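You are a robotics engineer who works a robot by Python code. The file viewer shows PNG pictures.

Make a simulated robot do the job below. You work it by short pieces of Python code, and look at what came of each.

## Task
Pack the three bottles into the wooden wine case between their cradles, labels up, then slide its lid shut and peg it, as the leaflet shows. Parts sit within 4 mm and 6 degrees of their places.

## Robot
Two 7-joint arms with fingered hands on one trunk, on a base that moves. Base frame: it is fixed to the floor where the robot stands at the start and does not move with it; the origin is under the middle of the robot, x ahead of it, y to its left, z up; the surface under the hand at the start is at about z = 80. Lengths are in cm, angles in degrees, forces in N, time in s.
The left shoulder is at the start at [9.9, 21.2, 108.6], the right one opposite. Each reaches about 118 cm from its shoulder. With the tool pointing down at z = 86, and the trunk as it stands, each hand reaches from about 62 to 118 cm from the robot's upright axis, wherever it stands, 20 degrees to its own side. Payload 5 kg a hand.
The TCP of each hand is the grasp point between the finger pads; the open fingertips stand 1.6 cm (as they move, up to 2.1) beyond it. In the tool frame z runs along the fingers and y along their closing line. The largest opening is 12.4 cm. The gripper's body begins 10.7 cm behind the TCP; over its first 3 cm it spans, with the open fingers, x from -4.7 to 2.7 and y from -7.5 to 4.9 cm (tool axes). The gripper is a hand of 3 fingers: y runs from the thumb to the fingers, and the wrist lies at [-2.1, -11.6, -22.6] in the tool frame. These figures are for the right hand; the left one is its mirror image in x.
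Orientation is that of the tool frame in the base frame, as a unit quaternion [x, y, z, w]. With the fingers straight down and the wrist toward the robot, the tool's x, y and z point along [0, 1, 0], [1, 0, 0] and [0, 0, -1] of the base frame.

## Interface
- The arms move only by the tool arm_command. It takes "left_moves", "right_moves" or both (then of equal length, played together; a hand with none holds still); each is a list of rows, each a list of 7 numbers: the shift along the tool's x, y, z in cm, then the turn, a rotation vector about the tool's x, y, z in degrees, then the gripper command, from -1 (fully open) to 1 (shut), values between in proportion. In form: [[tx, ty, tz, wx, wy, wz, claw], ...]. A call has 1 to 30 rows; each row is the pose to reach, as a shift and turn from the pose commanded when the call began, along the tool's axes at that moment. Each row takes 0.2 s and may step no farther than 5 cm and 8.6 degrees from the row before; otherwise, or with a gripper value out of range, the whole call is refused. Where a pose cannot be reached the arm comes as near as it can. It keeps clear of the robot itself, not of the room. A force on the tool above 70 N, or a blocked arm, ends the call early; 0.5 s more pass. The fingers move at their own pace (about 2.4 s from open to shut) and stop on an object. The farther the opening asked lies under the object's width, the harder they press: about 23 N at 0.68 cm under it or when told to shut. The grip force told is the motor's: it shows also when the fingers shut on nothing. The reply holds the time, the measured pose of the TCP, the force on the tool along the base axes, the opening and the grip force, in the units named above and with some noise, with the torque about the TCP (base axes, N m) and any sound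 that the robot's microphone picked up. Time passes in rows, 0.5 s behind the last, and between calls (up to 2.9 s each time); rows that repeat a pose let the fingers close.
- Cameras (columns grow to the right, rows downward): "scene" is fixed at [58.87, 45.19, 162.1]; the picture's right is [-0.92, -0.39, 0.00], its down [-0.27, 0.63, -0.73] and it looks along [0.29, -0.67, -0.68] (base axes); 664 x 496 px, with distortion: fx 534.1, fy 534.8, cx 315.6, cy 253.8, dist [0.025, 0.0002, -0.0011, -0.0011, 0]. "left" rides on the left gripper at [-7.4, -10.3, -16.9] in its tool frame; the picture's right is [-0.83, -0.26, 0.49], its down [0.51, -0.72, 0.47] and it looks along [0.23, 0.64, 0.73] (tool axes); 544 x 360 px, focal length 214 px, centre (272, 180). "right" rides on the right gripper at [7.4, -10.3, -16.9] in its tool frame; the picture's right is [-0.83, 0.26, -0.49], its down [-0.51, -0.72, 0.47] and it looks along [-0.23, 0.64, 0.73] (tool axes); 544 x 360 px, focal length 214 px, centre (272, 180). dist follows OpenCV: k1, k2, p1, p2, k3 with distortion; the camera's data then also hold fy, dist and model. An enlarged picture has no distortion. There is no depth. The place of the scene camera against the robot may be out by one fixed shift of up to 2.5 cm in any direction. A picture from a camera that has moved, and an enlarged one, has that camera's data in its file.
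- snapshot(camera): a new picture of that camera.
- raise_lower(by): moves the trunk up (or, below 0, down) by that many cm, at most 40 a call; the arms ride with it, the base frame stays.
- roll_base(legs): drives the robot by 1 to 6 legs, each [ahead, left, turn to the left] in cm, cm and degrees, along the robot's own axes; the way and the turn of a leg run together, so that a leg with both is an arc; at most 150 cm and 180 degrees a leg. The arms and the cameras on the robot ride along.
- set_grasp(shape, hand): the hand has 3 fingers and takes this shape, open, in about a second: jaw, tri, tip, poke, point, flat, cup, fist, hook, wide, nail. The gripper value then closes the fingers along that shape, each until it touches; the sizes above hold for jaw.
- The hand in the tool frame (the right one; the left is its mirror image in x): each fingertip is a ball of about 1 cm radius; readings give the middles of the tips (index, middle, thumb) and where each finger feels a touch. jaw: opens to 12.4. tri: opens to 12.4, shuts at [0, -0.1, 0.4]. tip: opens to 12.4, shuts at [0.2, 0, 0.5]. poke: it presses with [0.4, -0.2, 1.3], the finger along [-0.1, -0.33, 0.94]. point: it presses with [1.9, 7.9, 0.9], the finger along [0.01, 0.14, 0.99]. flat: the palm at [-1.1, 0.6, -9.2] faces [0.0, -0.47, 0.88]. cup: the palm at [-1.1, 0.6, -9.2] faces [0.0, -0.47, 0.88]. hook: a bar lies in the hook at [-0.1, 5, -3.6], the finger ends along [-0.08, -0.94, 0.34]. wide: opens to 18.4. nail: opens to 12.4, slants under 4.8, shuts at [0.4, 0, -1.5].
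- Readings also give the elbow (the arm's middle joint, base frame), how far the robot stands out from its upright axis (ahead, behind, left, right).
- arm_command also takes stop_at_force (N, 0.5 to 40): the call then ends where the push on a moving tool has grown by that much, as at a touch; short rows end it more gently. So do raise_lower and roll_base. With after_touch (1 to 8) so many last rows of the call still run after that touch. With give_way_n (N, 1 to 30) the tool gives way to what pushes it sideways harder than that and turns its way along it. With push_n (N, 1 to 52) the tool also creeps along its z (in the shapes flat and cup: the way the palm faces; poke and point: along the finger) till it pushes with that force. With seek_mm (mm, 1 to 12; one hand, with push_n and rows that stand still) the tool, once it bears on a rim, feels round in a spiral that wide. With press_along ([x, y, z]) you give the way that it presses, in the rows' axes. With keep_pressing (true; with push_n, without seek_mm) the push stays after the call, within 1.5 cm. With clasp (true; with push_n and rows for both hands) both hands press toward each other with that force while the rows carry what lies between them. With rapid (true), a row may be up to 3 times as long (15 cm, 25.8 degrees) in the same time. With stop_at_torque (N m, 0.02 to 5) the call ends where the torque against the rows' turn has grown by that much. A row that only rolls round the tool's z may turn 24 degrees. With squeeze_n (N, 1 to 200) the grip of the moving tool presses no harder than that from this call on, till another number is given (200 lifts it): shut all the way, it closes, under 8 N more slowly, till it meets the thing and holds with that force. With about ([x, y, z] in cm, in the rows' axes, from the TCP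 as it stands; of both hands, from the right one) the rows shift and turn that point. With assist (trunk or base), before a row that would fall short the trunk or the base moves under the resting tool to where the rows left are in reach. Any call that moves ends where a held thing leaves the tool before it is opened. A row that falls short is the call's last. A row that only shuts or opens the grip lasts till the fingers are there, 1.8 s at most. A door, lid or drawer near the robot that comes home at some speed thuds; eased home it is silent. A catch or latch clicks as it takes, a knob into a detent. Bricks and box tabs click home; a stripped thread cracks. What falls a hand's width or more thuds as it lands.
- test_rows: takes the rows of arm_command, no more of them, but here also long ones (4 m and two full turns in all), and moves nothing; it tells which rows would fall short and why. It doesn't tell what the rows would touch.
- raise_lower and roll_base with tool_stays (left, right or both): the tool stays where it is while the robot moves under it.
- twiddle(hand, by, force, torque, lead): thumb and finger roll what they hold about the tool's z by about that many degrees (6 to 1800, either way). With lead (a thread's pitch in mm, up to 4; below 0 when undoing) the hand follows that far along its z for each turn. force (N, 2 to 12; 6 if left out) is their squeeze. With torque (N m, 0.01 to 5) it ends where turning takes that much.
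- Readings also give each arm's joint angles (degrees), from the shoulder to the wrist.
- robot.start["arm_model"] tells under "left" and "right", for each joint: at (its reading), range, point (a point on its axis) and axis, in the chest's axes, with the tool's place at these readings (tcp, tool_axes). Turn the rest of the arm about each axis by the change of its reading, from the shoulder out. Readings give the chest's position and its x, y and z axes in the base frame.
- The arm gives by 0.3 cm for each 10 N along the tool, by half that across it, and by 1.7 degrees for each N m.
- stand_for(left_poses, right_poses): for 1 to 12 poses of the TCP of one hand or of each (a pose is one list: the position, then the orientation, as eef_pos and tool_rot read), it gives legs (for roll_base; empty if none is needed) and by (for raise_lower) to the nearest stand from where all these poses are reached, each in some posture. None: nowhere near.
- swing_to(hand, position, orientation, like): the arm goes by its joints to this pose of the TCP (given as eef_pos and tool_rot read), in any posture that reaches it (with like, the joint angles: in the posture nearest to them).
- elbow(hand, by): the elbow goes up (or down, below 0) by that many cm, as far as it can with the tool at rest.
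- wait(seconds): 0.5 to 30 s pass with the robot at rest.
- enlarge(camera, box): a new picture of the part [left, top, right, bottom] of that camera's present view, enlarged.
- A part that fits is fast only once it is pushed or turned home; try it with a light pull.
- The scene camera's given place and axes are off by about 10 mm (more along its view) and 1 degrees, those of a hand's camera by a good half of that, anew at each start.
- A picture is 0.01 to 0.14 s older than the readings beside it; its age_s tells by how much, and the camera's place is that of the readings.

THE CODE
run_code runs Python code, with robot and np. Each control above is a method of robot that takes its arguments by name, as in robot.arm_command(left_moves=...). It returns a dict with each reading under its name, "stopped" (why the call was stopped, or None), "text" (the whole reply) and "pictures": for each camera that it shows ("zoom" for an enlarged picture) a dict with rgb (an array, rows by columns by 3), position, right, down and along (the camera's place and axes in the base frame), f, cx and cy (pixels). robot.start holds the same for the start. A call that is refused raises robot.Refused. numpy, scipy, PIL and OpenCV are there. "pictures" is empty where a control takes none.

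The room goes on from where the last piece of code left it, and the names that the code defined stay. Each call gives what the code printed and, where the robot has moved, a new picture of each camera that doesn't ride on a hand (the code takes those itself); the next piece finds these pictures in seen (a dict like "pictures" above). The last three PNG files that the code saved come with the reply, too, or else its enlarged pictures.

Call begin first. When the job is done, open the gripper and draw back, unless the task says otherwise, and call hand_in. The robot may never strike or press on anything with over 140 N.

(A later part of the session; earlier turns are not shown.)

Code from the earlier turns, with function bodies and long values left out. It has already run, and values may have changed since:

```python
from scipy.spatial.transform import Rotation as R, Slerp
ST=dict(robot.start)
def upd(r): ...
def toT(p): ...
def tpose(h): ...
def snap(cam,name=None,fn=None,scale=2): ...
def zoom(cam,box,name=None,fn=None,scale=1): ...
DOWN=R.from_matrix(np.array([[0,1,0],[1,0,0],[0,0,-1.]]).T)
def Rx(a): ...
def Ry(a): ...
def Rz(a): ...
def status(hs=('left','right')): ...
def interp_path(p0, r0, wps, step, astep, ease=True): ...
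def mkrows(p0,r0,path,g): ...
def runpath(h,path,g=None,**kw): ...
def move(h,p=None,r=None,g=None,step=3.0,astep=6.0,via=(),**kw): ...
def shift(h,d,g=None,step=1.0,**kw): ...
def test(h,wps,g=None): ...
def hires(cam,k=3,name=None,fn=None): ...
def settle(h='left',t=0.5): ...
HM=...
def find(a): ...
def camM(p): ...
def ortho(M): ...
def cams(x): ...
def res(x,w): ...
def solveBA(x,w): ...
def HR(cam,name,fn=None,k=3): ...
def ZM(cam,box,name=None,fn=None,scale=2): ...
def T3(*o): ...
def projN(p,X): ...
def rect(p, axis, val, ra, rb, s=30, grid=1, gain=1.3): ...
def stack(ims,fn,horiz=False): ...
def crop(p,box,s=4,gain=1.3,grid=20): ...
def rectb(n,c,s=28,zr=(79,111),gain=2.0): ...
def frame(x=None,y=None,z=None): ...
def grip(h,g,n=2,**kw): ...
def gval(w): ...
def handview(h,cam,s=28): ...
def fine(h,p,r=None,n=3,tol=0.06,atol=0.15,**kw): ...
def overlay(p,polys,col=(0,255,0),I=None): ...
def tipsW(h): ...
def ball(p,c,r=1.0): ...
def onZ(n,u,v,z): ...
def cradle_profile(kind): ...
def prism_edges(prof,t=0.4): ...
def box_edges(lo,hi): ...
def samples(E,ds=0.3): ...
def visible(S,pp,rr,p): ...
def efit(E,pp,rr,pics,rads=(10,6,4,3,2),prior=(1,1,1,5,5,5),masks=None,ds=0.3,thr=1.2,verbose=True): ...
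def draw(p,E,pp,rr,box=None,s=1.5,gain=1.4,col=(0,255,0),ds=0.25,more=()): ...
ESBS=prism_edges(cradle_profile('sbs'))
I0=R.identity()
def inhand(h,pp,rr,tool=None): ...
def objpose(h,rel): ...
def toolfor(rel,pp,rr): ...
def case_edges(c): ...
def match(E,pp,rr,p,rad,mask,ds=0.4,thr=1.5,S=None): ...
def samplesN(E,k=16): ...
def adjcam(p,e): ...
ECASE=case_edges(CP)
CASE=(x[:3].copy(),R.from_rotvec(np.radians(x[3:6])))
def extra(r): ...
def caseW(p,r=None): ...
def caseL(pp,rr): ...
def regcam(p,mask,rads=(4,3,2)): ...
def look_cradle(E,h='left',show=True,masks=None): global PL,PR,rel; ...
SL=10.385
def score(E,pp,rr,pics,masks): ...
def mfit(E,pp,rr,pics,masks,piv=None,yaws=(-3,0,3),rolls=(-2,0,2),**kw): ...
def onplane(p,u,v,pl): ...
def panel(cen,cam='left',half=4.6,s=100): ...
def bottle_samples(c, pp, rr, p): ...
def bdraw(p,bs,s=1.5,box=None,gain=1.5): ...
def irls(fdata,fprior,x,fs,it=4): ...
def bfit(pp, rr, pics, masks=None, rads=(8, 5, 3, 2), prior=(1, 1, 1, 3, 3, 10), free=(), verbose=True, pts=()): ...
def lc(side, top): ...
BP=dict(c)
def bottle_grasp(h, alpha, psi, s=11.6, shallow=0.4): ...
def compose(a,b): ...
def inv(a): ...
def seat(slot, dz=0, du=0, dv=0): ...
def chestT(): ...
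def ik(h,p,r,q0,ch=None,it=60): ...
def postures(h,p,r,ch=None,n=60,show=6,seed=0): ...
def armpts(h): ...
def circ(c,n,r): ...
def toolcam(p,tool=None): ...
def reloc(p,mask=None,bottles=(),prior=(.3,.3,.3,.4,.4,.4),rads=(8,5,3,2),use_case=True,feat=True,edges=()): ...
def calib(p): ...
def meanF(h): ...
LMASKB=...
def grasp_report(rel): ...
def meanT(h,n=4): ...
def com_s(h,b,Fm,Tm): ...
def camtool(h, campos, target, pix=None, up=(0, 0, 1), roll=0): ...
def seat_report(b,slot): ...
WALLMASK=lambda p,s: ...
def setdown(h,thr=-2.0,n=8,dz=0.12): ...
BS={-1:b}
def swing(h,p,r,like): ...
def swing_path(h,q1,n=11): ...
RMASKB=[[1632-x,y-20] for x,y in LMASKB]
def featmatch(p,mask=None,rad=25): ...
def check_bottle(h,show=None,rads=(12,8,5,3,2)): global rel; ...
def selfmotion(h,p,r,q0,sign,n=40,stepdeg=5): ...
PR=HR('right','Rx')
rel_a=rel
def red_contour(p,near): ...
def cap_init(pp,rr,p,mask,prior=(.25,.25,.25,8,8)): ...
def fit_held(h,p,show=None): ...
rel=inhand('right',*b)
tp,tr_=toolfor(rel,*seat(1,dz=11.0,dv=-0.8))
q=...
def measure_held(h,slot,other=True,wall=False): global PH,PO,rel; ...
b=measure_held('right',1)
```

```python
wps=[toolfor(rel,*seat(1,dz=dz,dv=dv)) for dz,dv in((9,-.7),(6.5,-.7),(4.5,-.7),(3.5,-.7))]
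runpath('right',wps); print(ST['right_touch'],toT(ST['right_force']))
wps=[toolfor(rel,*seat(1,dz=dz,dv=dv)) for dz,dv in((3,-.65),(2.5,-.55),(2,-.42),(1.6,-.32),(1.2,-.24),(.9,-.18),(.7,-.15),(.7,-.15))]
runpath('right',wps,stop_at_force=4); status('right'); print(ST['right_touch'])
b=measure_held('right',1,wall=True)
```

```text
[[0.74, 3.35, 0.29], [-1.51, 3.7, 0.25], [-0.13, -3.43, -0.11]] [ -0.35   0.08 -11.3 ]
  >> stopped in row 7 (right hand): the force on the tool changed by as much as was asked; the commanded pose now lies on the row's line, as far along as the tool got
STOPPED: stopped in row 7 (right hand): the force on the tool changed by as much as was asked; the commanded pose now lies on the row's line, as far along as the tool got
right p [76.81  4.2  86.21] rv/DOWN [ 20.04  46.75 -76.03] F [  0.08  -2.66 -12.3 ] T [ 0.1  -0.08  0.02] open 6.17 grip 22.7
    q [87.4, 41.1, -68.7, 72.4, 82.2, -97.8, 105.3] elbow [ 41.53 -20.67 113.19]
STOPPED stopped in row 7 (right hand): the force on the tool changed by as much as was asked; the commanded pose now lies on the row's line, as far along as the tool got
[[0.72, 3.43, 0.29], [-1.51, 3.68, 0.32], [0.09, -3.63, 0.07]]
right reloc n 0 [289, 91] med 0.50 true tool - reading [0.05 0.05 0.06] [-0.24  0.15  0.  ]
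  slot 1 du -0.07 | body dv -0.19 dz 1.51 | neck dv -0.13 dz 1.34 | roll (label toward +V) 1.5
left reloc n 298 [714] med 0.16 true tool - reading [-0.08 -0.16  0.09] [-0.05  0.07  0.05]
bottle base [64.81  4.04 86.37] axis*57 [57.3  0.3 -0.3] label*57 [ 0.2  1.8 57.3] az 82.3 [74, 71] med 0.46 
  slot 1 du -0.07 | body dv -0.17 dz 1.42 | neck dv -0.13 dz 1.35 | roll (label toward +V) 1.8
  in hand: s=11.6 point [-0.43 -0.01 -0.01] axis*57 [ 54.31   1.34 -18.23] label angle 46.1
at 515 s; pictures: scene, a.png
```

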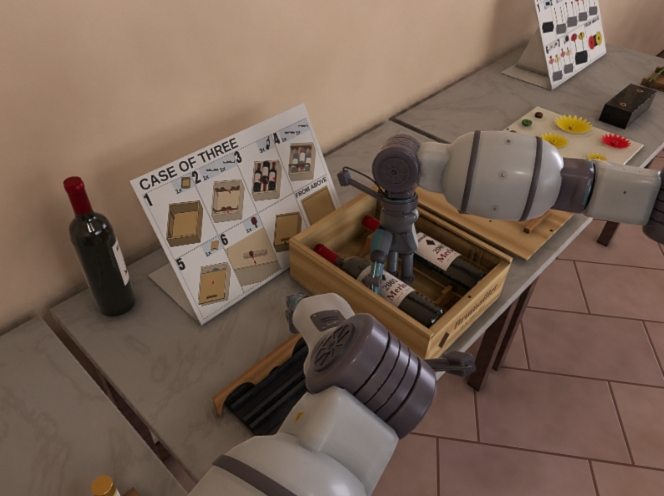

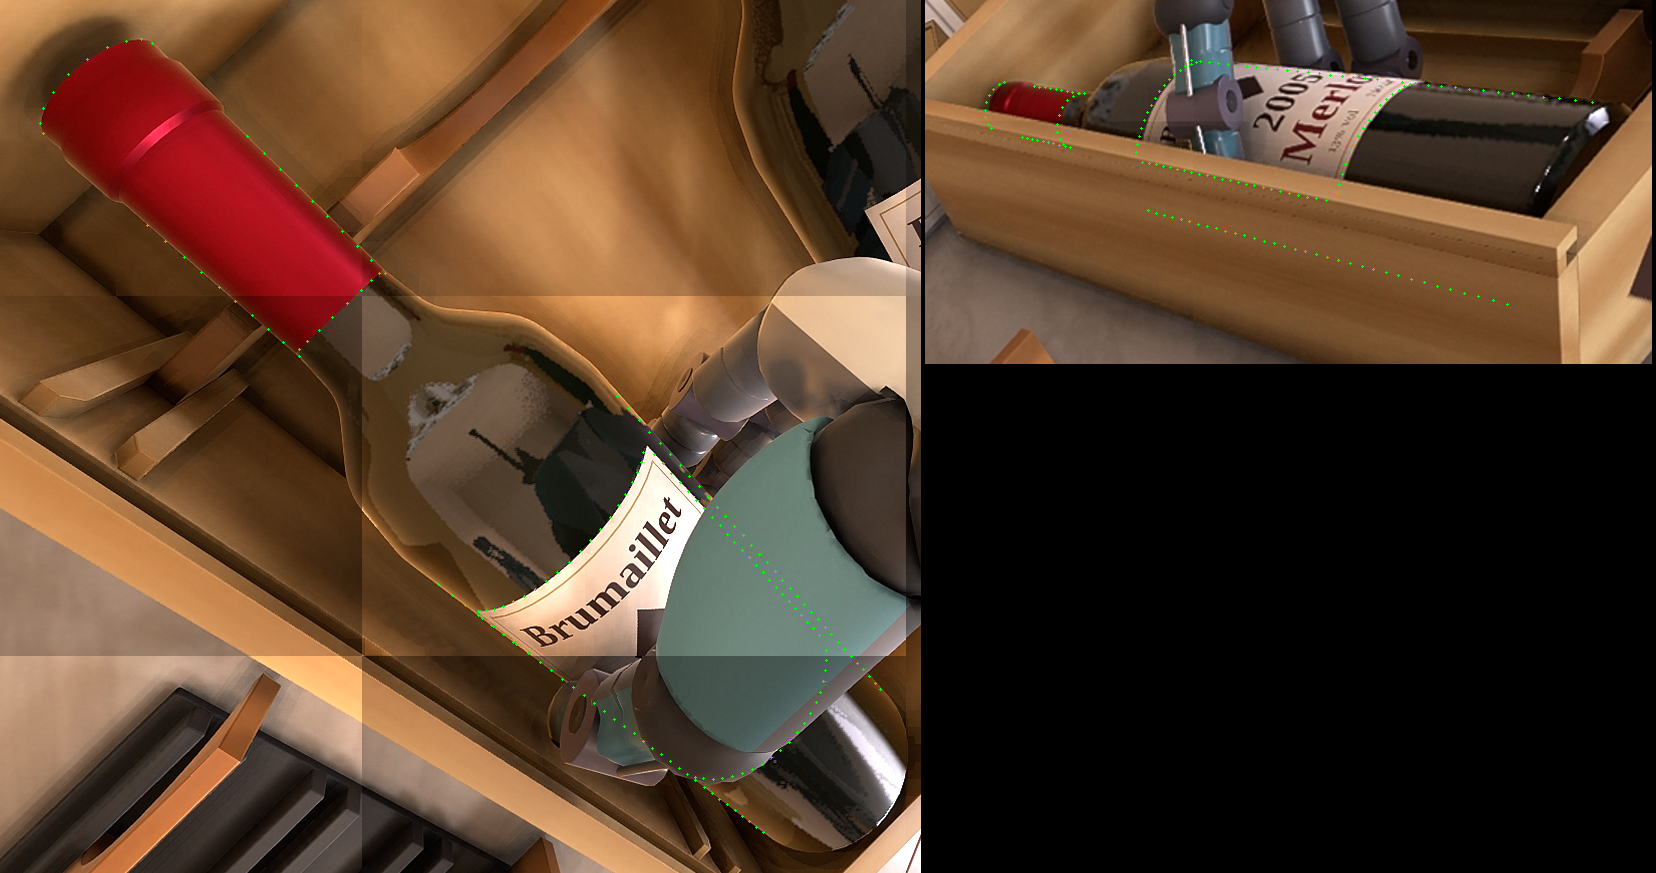

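```python
def seat_r(slot,roll,**kw):
    sp,sr=seat(slot,**kw); return sp,Rx(-roll)*sr
for dz,dv in((1.1,-.2),(.7,-.17),(.4,-.13),(.2,-.1)):
    t_=toolfor(rel,*seat_r(1,-1.5,dz=dz,dv=dv)); runpath('right',interp_path(*tpose('right'),[t_],0.2,1.5)+[t_])
    F_=meanF('right'); print(dz,F_,tpose('right')[0],ST['right_touch'])
    if F_[2]>-6 or abs(F_[1])>6: break
b=measure_held('right',1,wall=True)
```

```text
1.1 [ -0.1    0.14 -12.07] [76.87  4.24 85.95] [[0.76, 3.42, 0.24], [-1.58, 3.65, 0.2], [-0.08, -3.36, -0.14]]
0.7 [-0.19  2.45 -9.88] [76.92  4.26 85.52] [[0.81, 3.39, 0.3], [-1.67, 3.71, 0.18], [-0.11, -3.44, -0.1]]
0.4 [ 1.3   1.15 -7.31] [76.93  4.3  85.16] [[0.83, 3.33, 0.38], [-1.6, 3.62, 0.18], [-0.02, -3.63, 0.14]]
0.2 [ 1.74  1.37 -6.32] [76.92  4.3  85.15] [[0.79, 3.3, 0.35], [-1.61, 3.63, 0.21], [-0.02, -3.74, 0.13]]
right reloc n 0 [314, 81] med 0.61 true tool - reading [ 0.01 -0.14  0.06] [ 0.47 -0.05 -0.02]
  slot 1 du -0.03 | body dv -0.14 dz 0.18 | neck dv -0.40 dz 0.96 | roll (label toward +V) -1.9
left reloc n 289 [725] med 0.16 true tool - reading [-0.09 -0.19  0.11] [-0.08  0.03  0.06]
bottle base [64.86  4.13 84.92] axis*57 [57.3 -0.6  2.2] label*57 [-2.2 -1.9 57.2] az 220.3 [74, 76] med 0.43 
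  slot 1 du -0.03 | body dv -0.14 dz 0.16 | neck dv -0.40 dz 0.97 | roll (label toward +V) -1.9
  in hand: s=11.6 point [-0.56  0.02 -0.18] axis*57 [ 53.63   0.32 -20.19] label angle 45.7
at 538 s; pictures: scene, a.png
```

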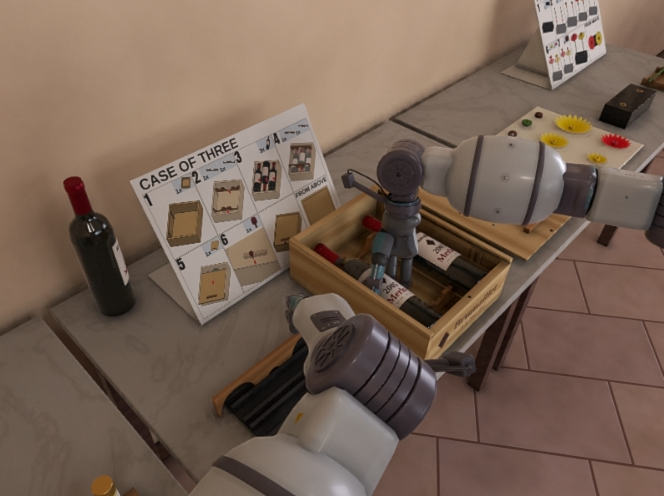

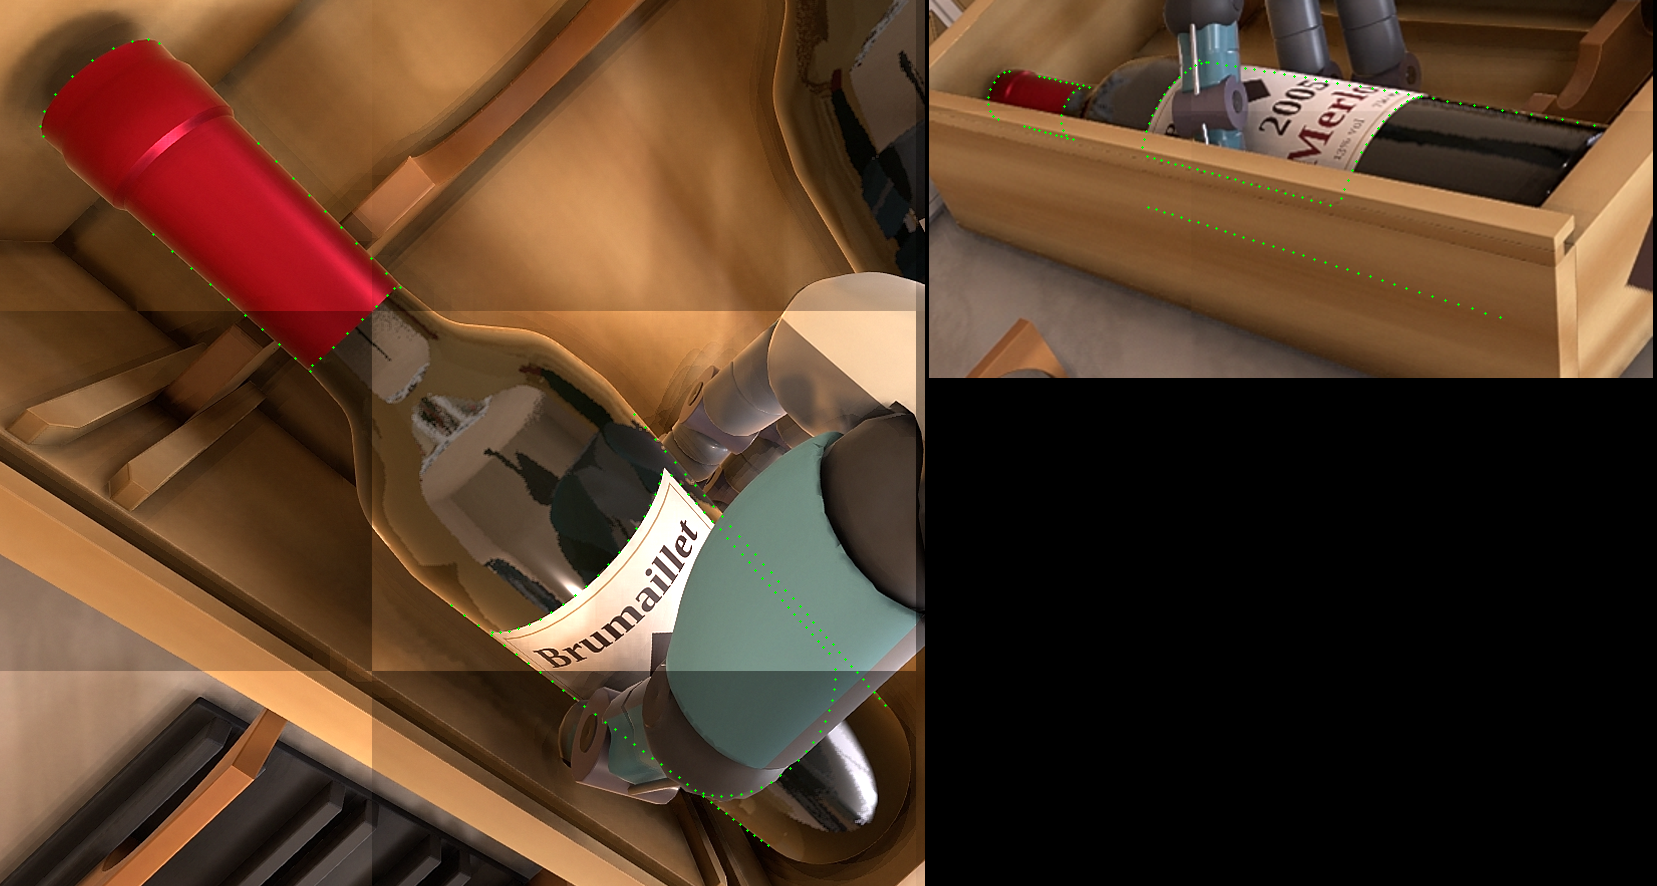

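```python
sp,sr=seat_r(1,-1.5,dz=0.12,dv=-0.08); k=sp+sr.apply([0,0,4.47])
for pitch in(-1.8,-0.8,0.3):
    r1=Rz(0.5)*Ry(pitch)*sr; t_=toolfor(rel,k-r1.apply([0,0,4.47]),r1); runpath('right',interp_path(*tpose('right'),[t_],0.2,0.7)+[t_])
    F_=meanF('right'); print(pitch,F_,toT(ST['right_ft_torque']),tpose('right')[0],ST['right_touch'])
    if F_[2]>0 or abs(F_[1])>7: break
b=measure_held('right',1,wall=True)
```

```text
-1.8 [-0.48 -2.54 -3.92] [ 0.23 -0.35  0.13] [76.92  4.3  85.12] [[0.83, 3.28, 0.35], [-1.58, 3.59, 0.33], [0.09, -3.82, 0.3]]
-0.8 [ 0.45 -6.66 -0.18] [ 0.36 -0.35  0.08] [76.94  4.26 85.28] [[0.7, 3.35, 0.3], [-1.61, 3.62, 0.32], [0.08, -3.95, 0.39]]
0.3 [  0.32 -11.13   7.06] [ 0.5  -0.5   0.19] [76.87  4.36 85.08] [[0.74, 3.15, 0.33], [-1.59, 3.55, 0.37], [0.03, -4.0, 0.46]]
right reloc n 0 [187, 45] med 0.76 true tool - reading [0.13 0.01 0.09] [0.27 0.03 0.1 ]
  slot 1 du -0.03 | body dv 0.12 dz 0.24 | neck dv -0.22 dz 0.99 | roll (label toward +V) -1.8
left reloc n 287 [731] med 0.17 true tool - reading [-0.13 -0.1   0.13] [-0.11  0.04  0.1 ]
bottle base [64.86  4.41 84.98] axis*57 [57.3 -0.8  2.1] label*57 [-2.1 -1.3 57.2] az 211.6 [70, 73] med 0.59 
  slot 1 du -0.03 | body dv 0.12 dz 0.21 | neck dv -0.22 dz 1.00 | roll (label toward +V) -1.4
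  in hand: s=11.6 point [-0.51 -0.16 -0.14] axis*57 [ 52.63  -0.59 -22.65] label angle 45.9
at 560 s; pictures: scene, a.png
```

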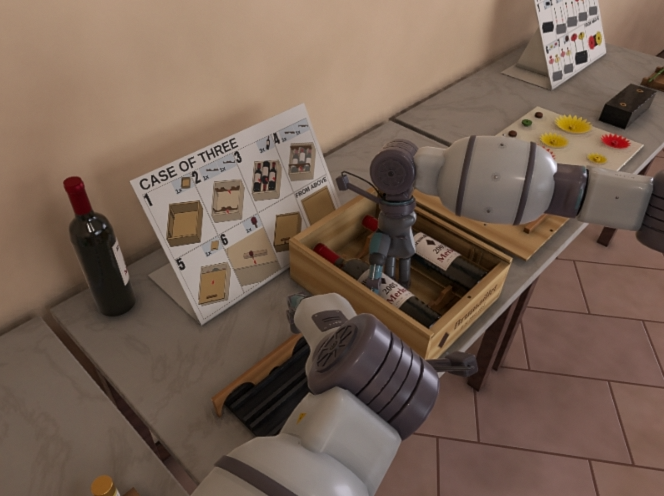

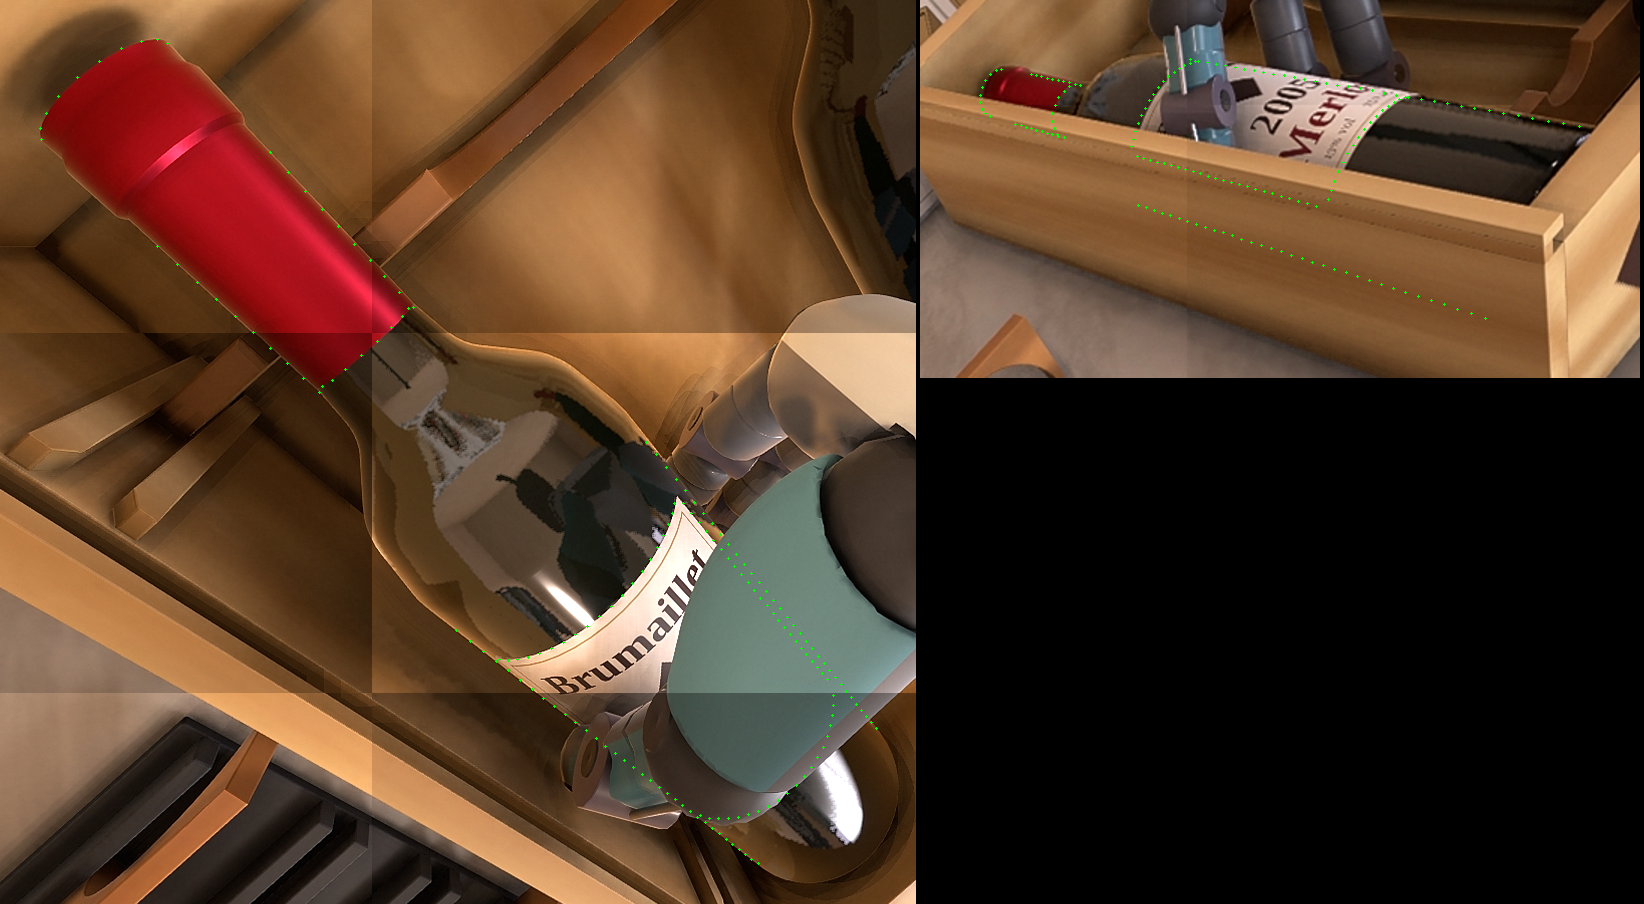

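```python
p0,r0=tpose('right'); r1=Ry(-1.5)*Rz(-0.5)*r0
runpath('right',[(p0+[0,-.08,.08],Ry(-.7)*r0),(p0+[0,-.16,.18],r1),(p0+[0,-.16,.18],r1)]); print(meanF('right'),toT(ST['right_ft_torque']))
grip('right',1,5,squeeze_n=3); print(meanF('right'),ST['right_touch'])
p0,r0=tpose('right'); back=r0.apply([0,0,-1])
runpath('right',[(p0+back*d,r0) for d in(.1,.25,.4,.6,.8,1.0,1.0)],g=gval(7.1)); print(meanF('right'),ST['right_touch'],ST['right_opening'],ST['right_fingertips'])
b=measure_held('right',1,wall=True)
```

```text
[-0.13 -7.66  2.91] [ 0.59 -0.7   0.49]
right opening 6.39 grip 3.5 tips [[0.89, 4.06, 0.56], [-1.47, 4.28, 0.44], [-0.03, -4.17, 0.33]] 
[ 2.04 -5.3   2.6 ] [[0.68, 3.22, 0.34], [-1.6, 3.63, 0.29], [0.22, -4.17, 0.66]]
[-2.16 -2.11  1.09] [[1.21, 4.19, 1.08], None, [0.42, -4.76, 1.28]] 7.02 [[0.93, 4.36, 0.53], [-1.5, 4.63, 0.54], [0.01, -4.63, 0.4]]
right reloc n 0 [391, 52] med 0.52 true tool - reading [ 0.13 -0.11  0.01] [0.19 0.08 0.01]
  slot 1 du 0.24 | body dv 0.30 dz -0.38 | neck dv -0.62 dz 0.84 | roll (label toward +V) 0.9
left reloc n 284 [721] med 0.17 true tool - reading [-0.13 -0.14 -0.07] [-0.06  0.01  0.1 ]
bottle base [65.07  4.45 84.73] axis*57 [57.2 -1.5  2.1] label*57 [-2.   2.7 57.2] az 126.9 [54, 48] med 0.68 
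  slot 1 du 0.18 | body dv 0.11 dz -0.04 | neck dv -0.50 dz 0.73 | roll (label toward +V) 2.6
  in hand: s=11.6 point [-0.25 -0.08  0.41] axis*57 [ 52.77   0.16 -22.33] label angle 49.2
at 583 s; pictures: scene, a.png
```

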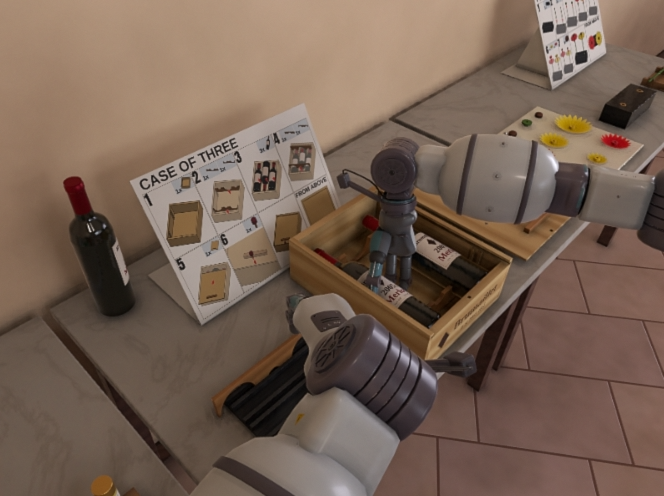

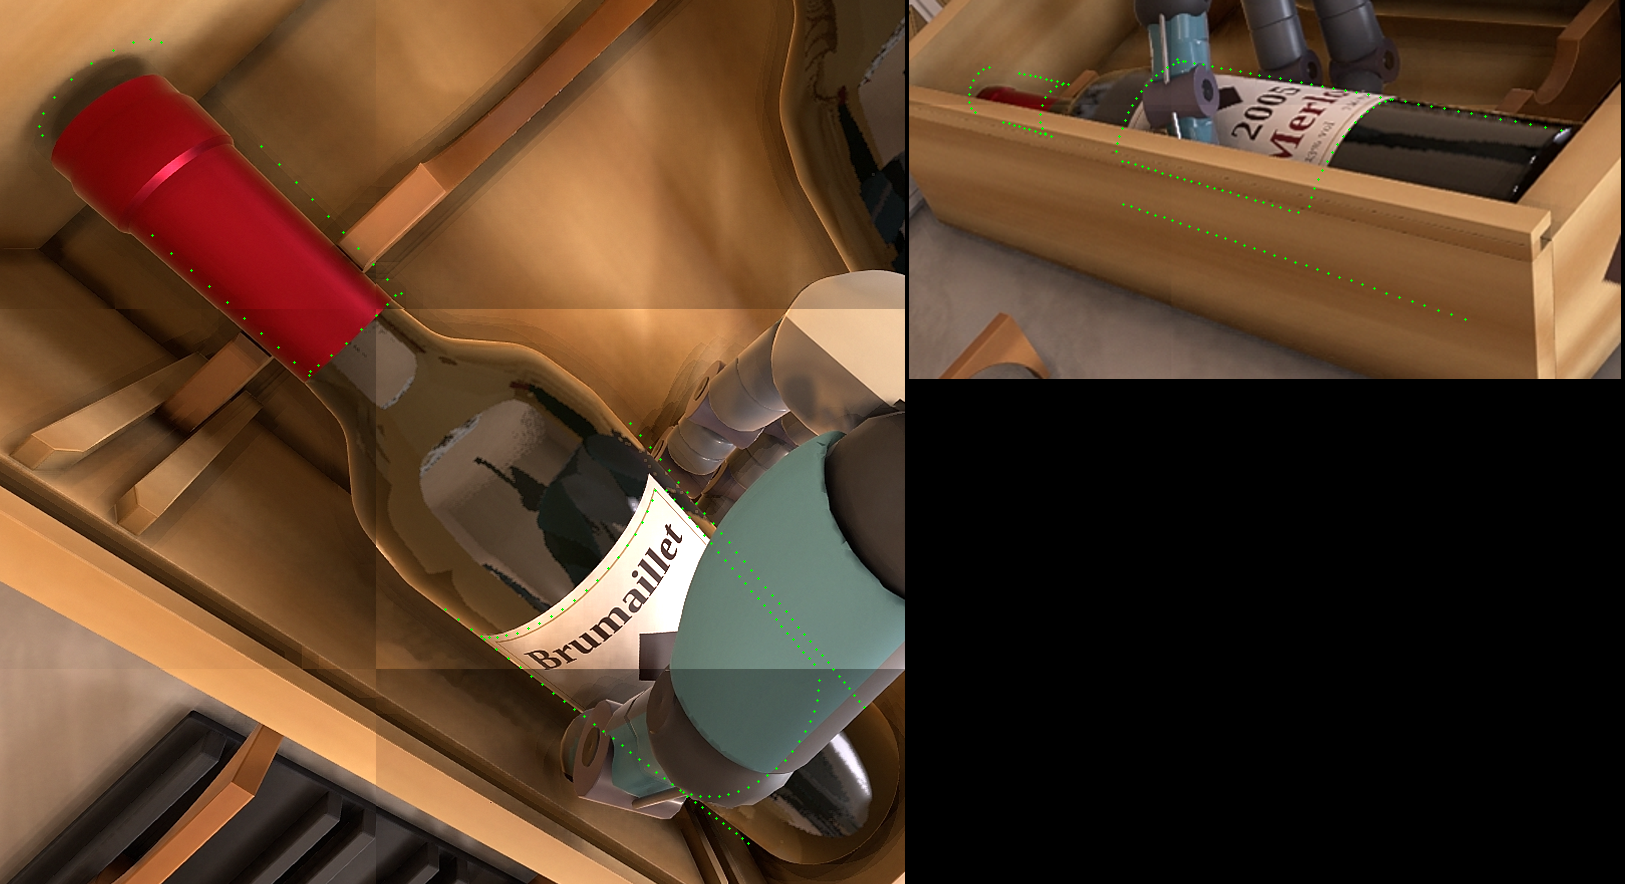

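```python
p0,r0=tpose('right'); back=r0.apply([0,0,-1])
move('right',p0+back*3.2,r0,step=0.4,stop_at_force=6); print(ST['right_touch'])
move('right',p0+back*3.4+[0,0,15],r0,step=1.5); grip('right',-1,2,squeeze_n=200); settle(); status('right')
def refit_case(pics,masks):
    global CASE
    c=efit(ECASE,*CASE,pics,masks=masks,rads=(6,4,3,2),prior=(.5,.5,.01,.01,.01,1),ds=0.5); print('  case moved by',c[0]-CASE[0],(c[1]*CASE[1].inv()).as_rotvec(degrees=True)); return c
PR=HR('right','Rx','b.png'); PL=HR('left','Lx')
PRr=reloc(PR,rads=(),use_case=False,prior=(.1,.1,.1,.15,.15,.15)) if False else PR
c=refit_case([PR,PL],[[HM['right']],[HM['left']]])
PRr=reloc(PR,rads=(6,4,3,2),edges=[(ESBS,caseW([SL,0,5.05],I0))],feat=False); PLr=reloc(PL,rads=(5,3,2),feat=False)
b=bfit(*seat(1),[PRr,PLr],masks=[[HM['right']],[HM['left']]+WALLMASK(PLr,1)],prior=(.3,.3,.5,1,1,8),rads=(10,6,4,3,2)); seat_report(b,1); BS[1]=b
b2=bfit(*seat(-1),[PRr,PLr],masks=[[HM['right']],[HM['left']]+WALLMASK(PLr,1)],prior=(.3,.3,.5,1,1,8),rads=(6,4,3,2)); seat_report(b2,-1)
stack([bdraw(PRr,[b,b2],1.3),bdraw(PLr,[b,b2],1.3)],'a.png',True)
```

```text
None
right opening 12.19 grip 0.1 tips [[0.89, 7.1, 0.46], [-1.63, 7.09, 0.49], [0.04, -7.35, 0.14]] 
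right p [ 78.42   1.68 102.35] rv/DOWN [ 20.69  49.59 -75.22] F [ 0.48  0.41 -0.7 ] T [-0.02  0.    0.01] open 12.19 grip 0.1
    q [101.2, 43.3, -72.5, 70.7, 92.8, -106.8, 104.2] elbow [ 42.85 -22.22 121.74]
fit [79.74 -3.47 79.88] rv [0.13 0.06 0.07] n [563, 808] med 0.2
  case moved by [ 0.    0.28 -0.02] [ 0.18  0.01 -0.07]
right reloc n 0 [436, 81] med 0.45 true tool - reading [ 0.08 -0.15 -0.01] [0.41 0.35 0.17]
left reloc n 0 [795] med 0.11 true tool - reading [-0.06 -0.19 -0.02] [-0.13 -0.01  0.06]
bottle base [64.97  4.21 84.94] axis*57 [57.3  0.3 -0.2] label*57 [ 0.2  1.5 57.3] az 84.0 [190, 66] med 0.28 
  slot 1 du 0.09 | body dv 0.00 dz -0.01 | neck dv 0.07 dz -0.05 | roll (label toward +V) 1.4
bottle base [ 64.84 -11.85  84.87] axis*57 [57.3  0.8 -0. ] label*57 [ 0.   2.3 57.3] az 89.8 [94, 135] med 0.58 
  slot -1 du -0.07 | body dv -0.01 dz -0.08 | neck dv 0.22 dz -0.07 | roll (label toward +V) 2.3
at 607 s; pictures: scene, b.png, a.png
```

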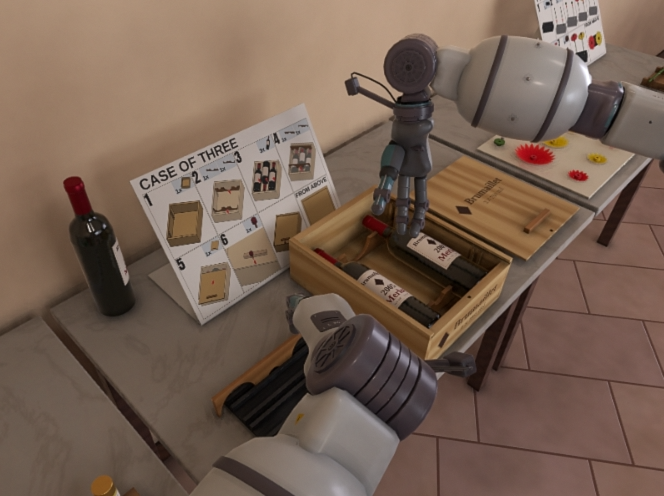

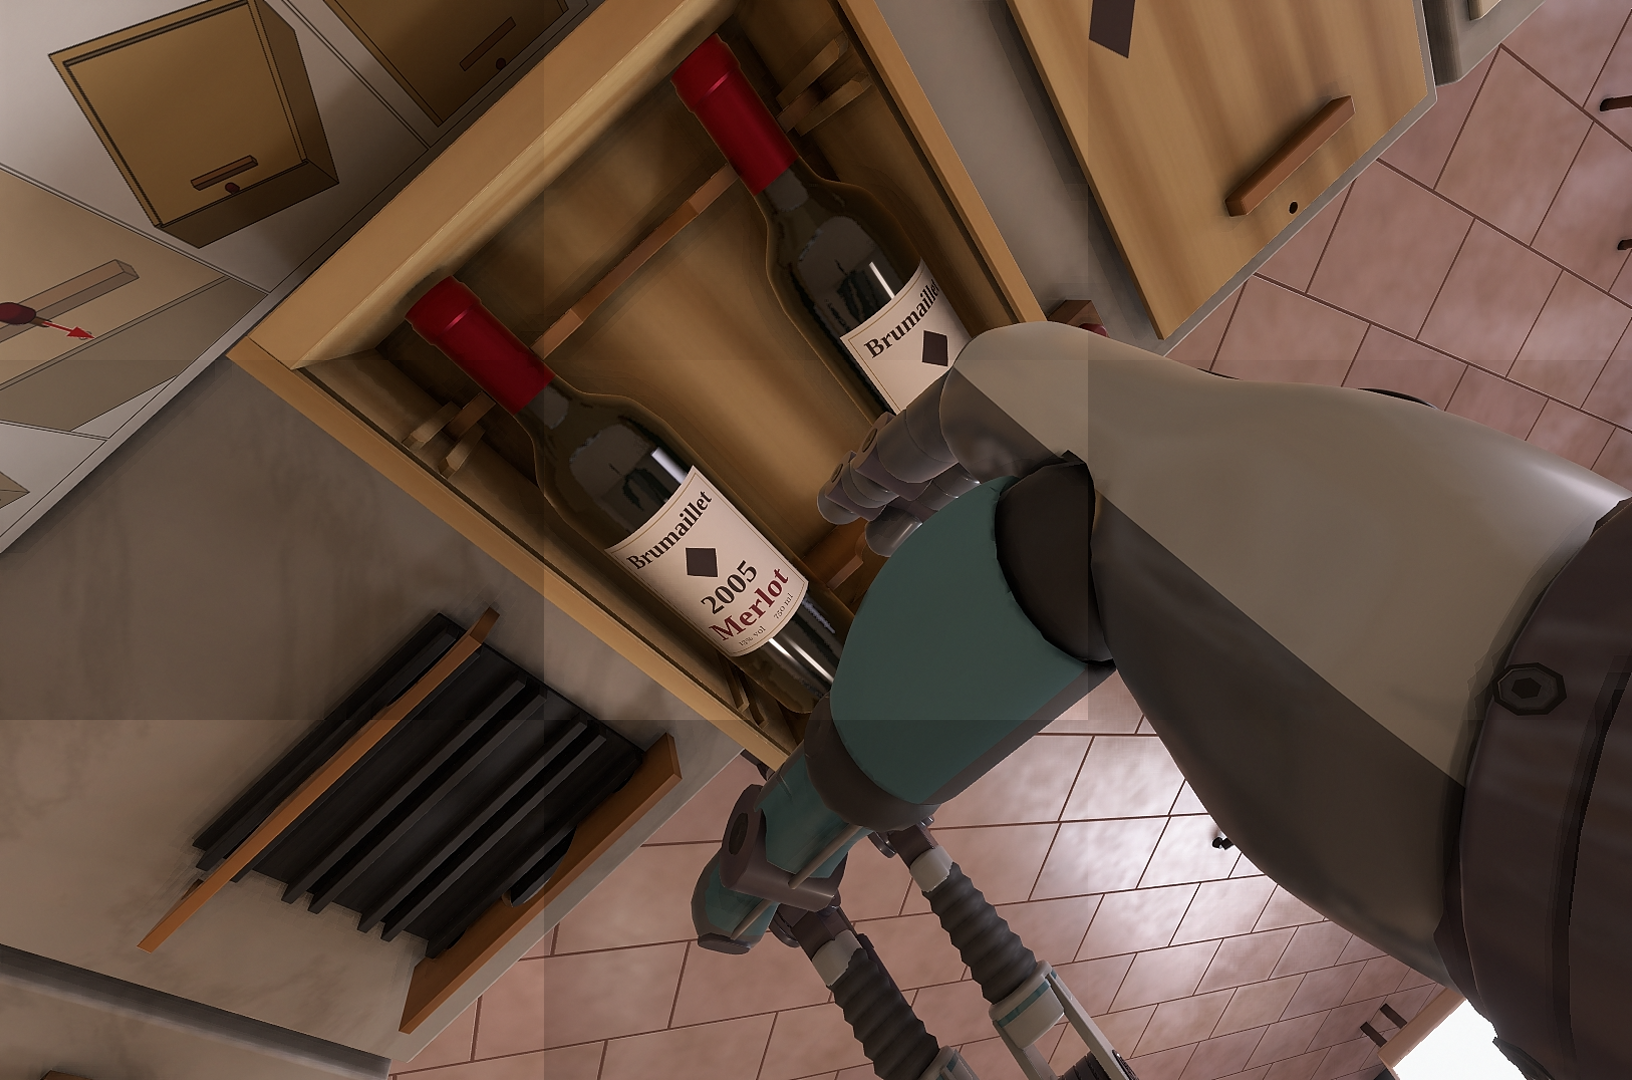

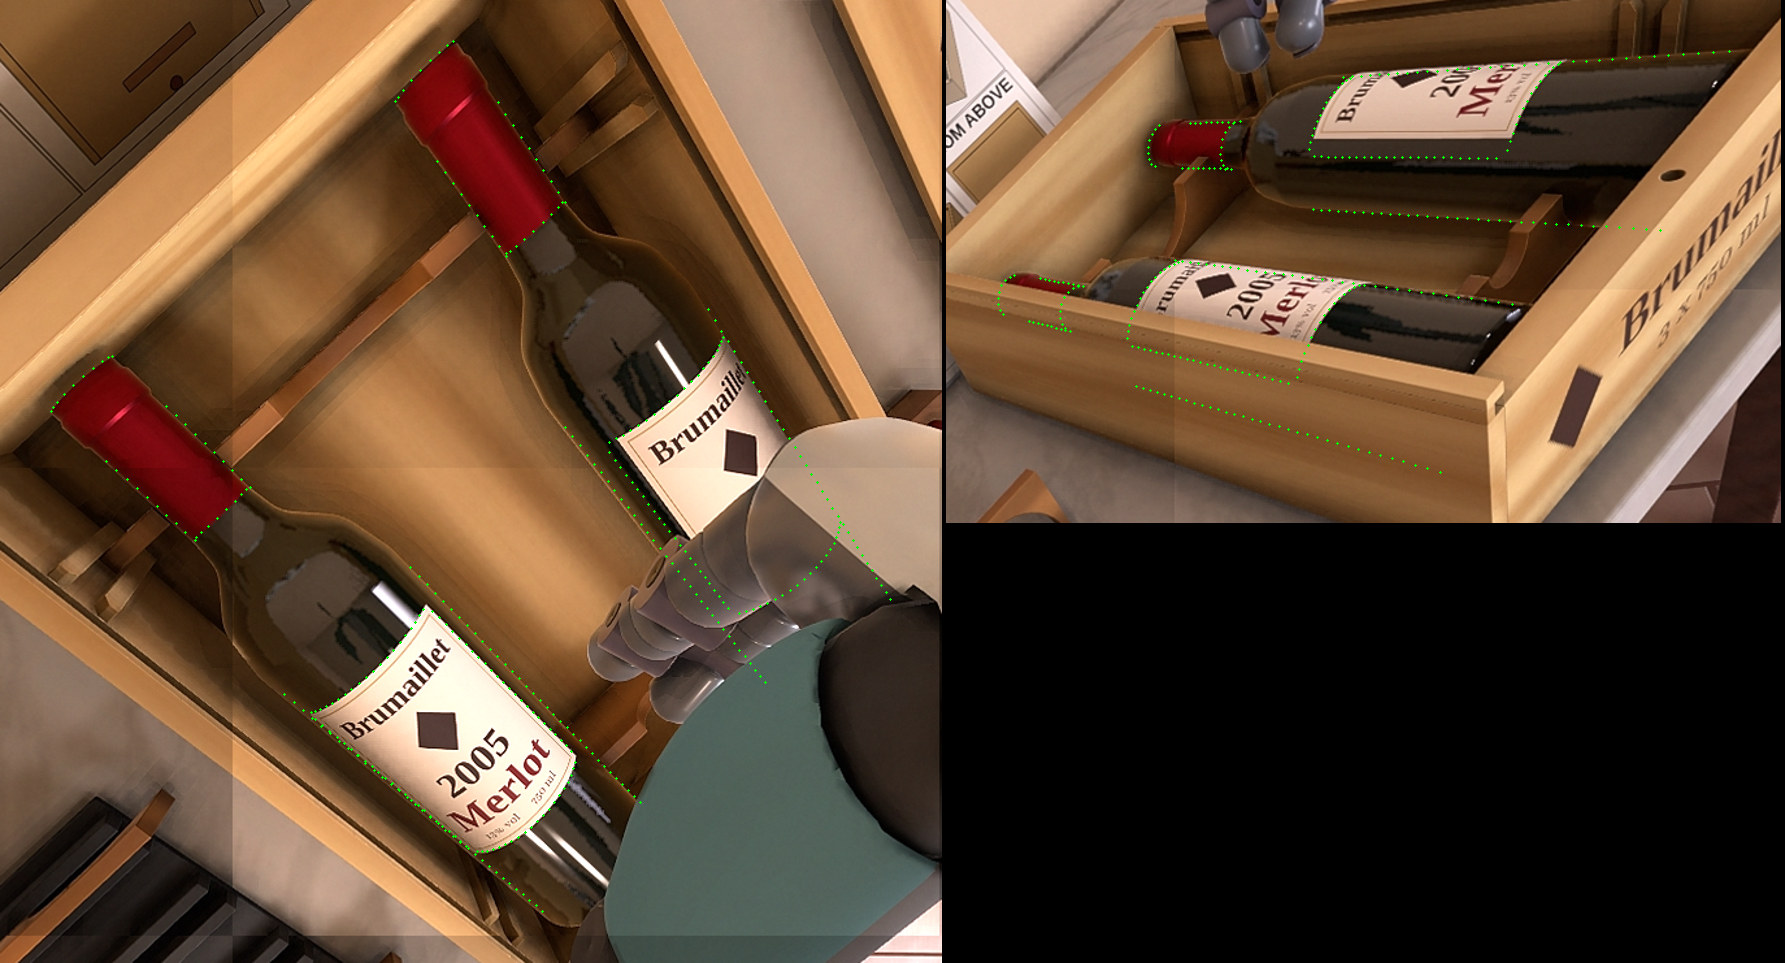

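```python
def roll_fit(slot,pics,masks,rolls=(-24,-16,-8,0,8,16)):
    best=None
    for ro in rolls:
        b=bfit(*seat_r(slot,ro),pics,masks=masks,prior=(.2,.2,.5,.7,.7,6),rads=(6,4,3,2),verbose=False); s=0
        for p,mk in zip(pics,masks):
            S=bottle_samples(BP,*b,p); idx,m,nn,w=match(None,*b,p,2,mk,S=S,thr=12)
            if len(idx): d=np.einsum('ij,ij->i',projN(p,b[0]+b[1].apply(S[idx,:3]))-m,nn); s+=np.sum(np.exp(-d*d))
        if best is None or s>best[0]: best=(s,b)
    seat_report(best[1],slot); return best[1]
b2=roll_fit(-1,[PRr,PLr],[[HM['right']],[HM['left']]+WALLMASK(PLr,1)])
print('in the picture before the withdrawal:'); roll_fit(-1,[PO],[[HM['left']]+WALLMASK(PO,1)])
settle(t=15); PL2=reloc(HR('left','Lx'),rads=(5,3,2),feat=False); b2=roll_fit(-1,[PL2],[[HM['left']]+WALLMASK(PL2,1)]); b=roll_fit(1,[PL2],[[HM['left']]+WALLMASK(PL2,1)],rolls=(0,))
stack([bdraw(PO,[b2],1.5),bdraw(PL2,[b,b2],1.5)],'a.png')
```

```text
slot -1 du -0.08 | body dv 0.19 dz 0.16 | neck dv 0.20 dz -0.05 | roll (label toward +V) -10.8
in the picture before the withdrawal:
  slot -1 du -0.41 | body dv 0.48 dz 0.36 | neck dv 0.35 dz 0.23 | roll (label toward +V) -10.6
left reloc n 0 [788] med 0.11 true tool - reading [-0.06 -0.19 -0.02] [-0.13 -0.01  0.06]
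  slot -1 du -0.41 | body dv 0.44 dz 0.33 | neck dv 0.25 dz 0.21 | roll (label toward +V) -10.4
  slot 1 du 0.04 | body dv -0.02 dz 0.05 | neck dv -0.00 dz -0.01 | roll (label toward +V) -0.0
at 630 s; pictures: scene, a.png
```

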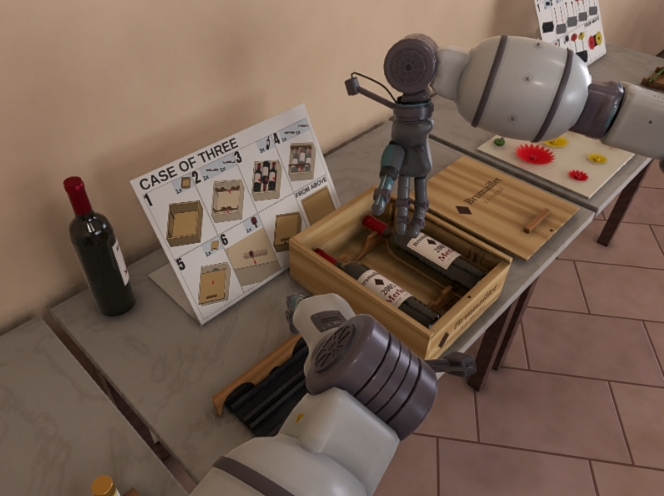

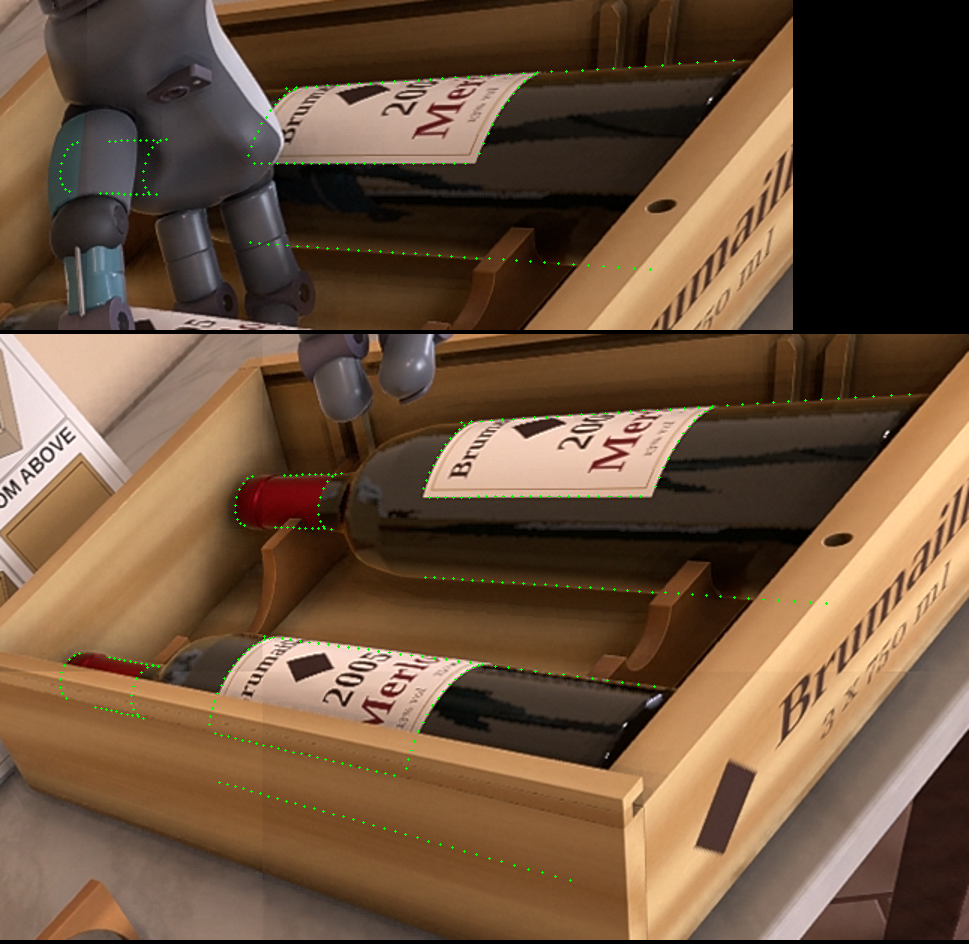

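```python
p0,r0=tpose('right')
test('right',[([76,-6,104],DOWN),([81,-12.5,94],DOWN)])
move('right',[76,-6,104],DOWN)
r=upd(robot.set_grasp(shape='poke',hand='right')); extra(r); print(ST['right_fingertips'],ST['right_opening'])
PK=np.array([0.4,-0.2,1.3])
move('right',np.array([81.5,-12.0,92])-DOWN.apply(PK),DOWN,step=2); settle(); status('right'); print(ST['right_fingertips'])
HR('left','Lx'); crop('Lx',(800,0,1632,600),1.5,grid=0).save('a.png'); HR('right','Rx','b.png')
```

```text
every row is in reach
right fingertips at the last pose, as now bent (base frame): [[77.6, -43.3, 93.7], [76.6, -45.6, 93.6], [63.8, -38.8, 93.9]]
[[0.46, -0.37, 0.1], [-1.3, -0.36, -5.54], [2.22, 0.34, -4.31]] 0.0
right p [ 81.7  -12.05  93.25] rv/DOWN [ 0.16  0.03 -0.  ] F [ 0.07 -0.19 -0.2 ] T [-0.    0.01  0.01] open 0.0 grip 0.0
    q [92.6, 62.5, -77.9, 92.0, 59.5, -53.1, 36.8] elbow [ 29.97 -32.59 120.73]
[[0.38, 0.13, 0.4], [-1.33, -0.43, -5.68], [0.84, -0.54, -4.99]]
at 653 s; pictures: scene, a.png, b.png
```

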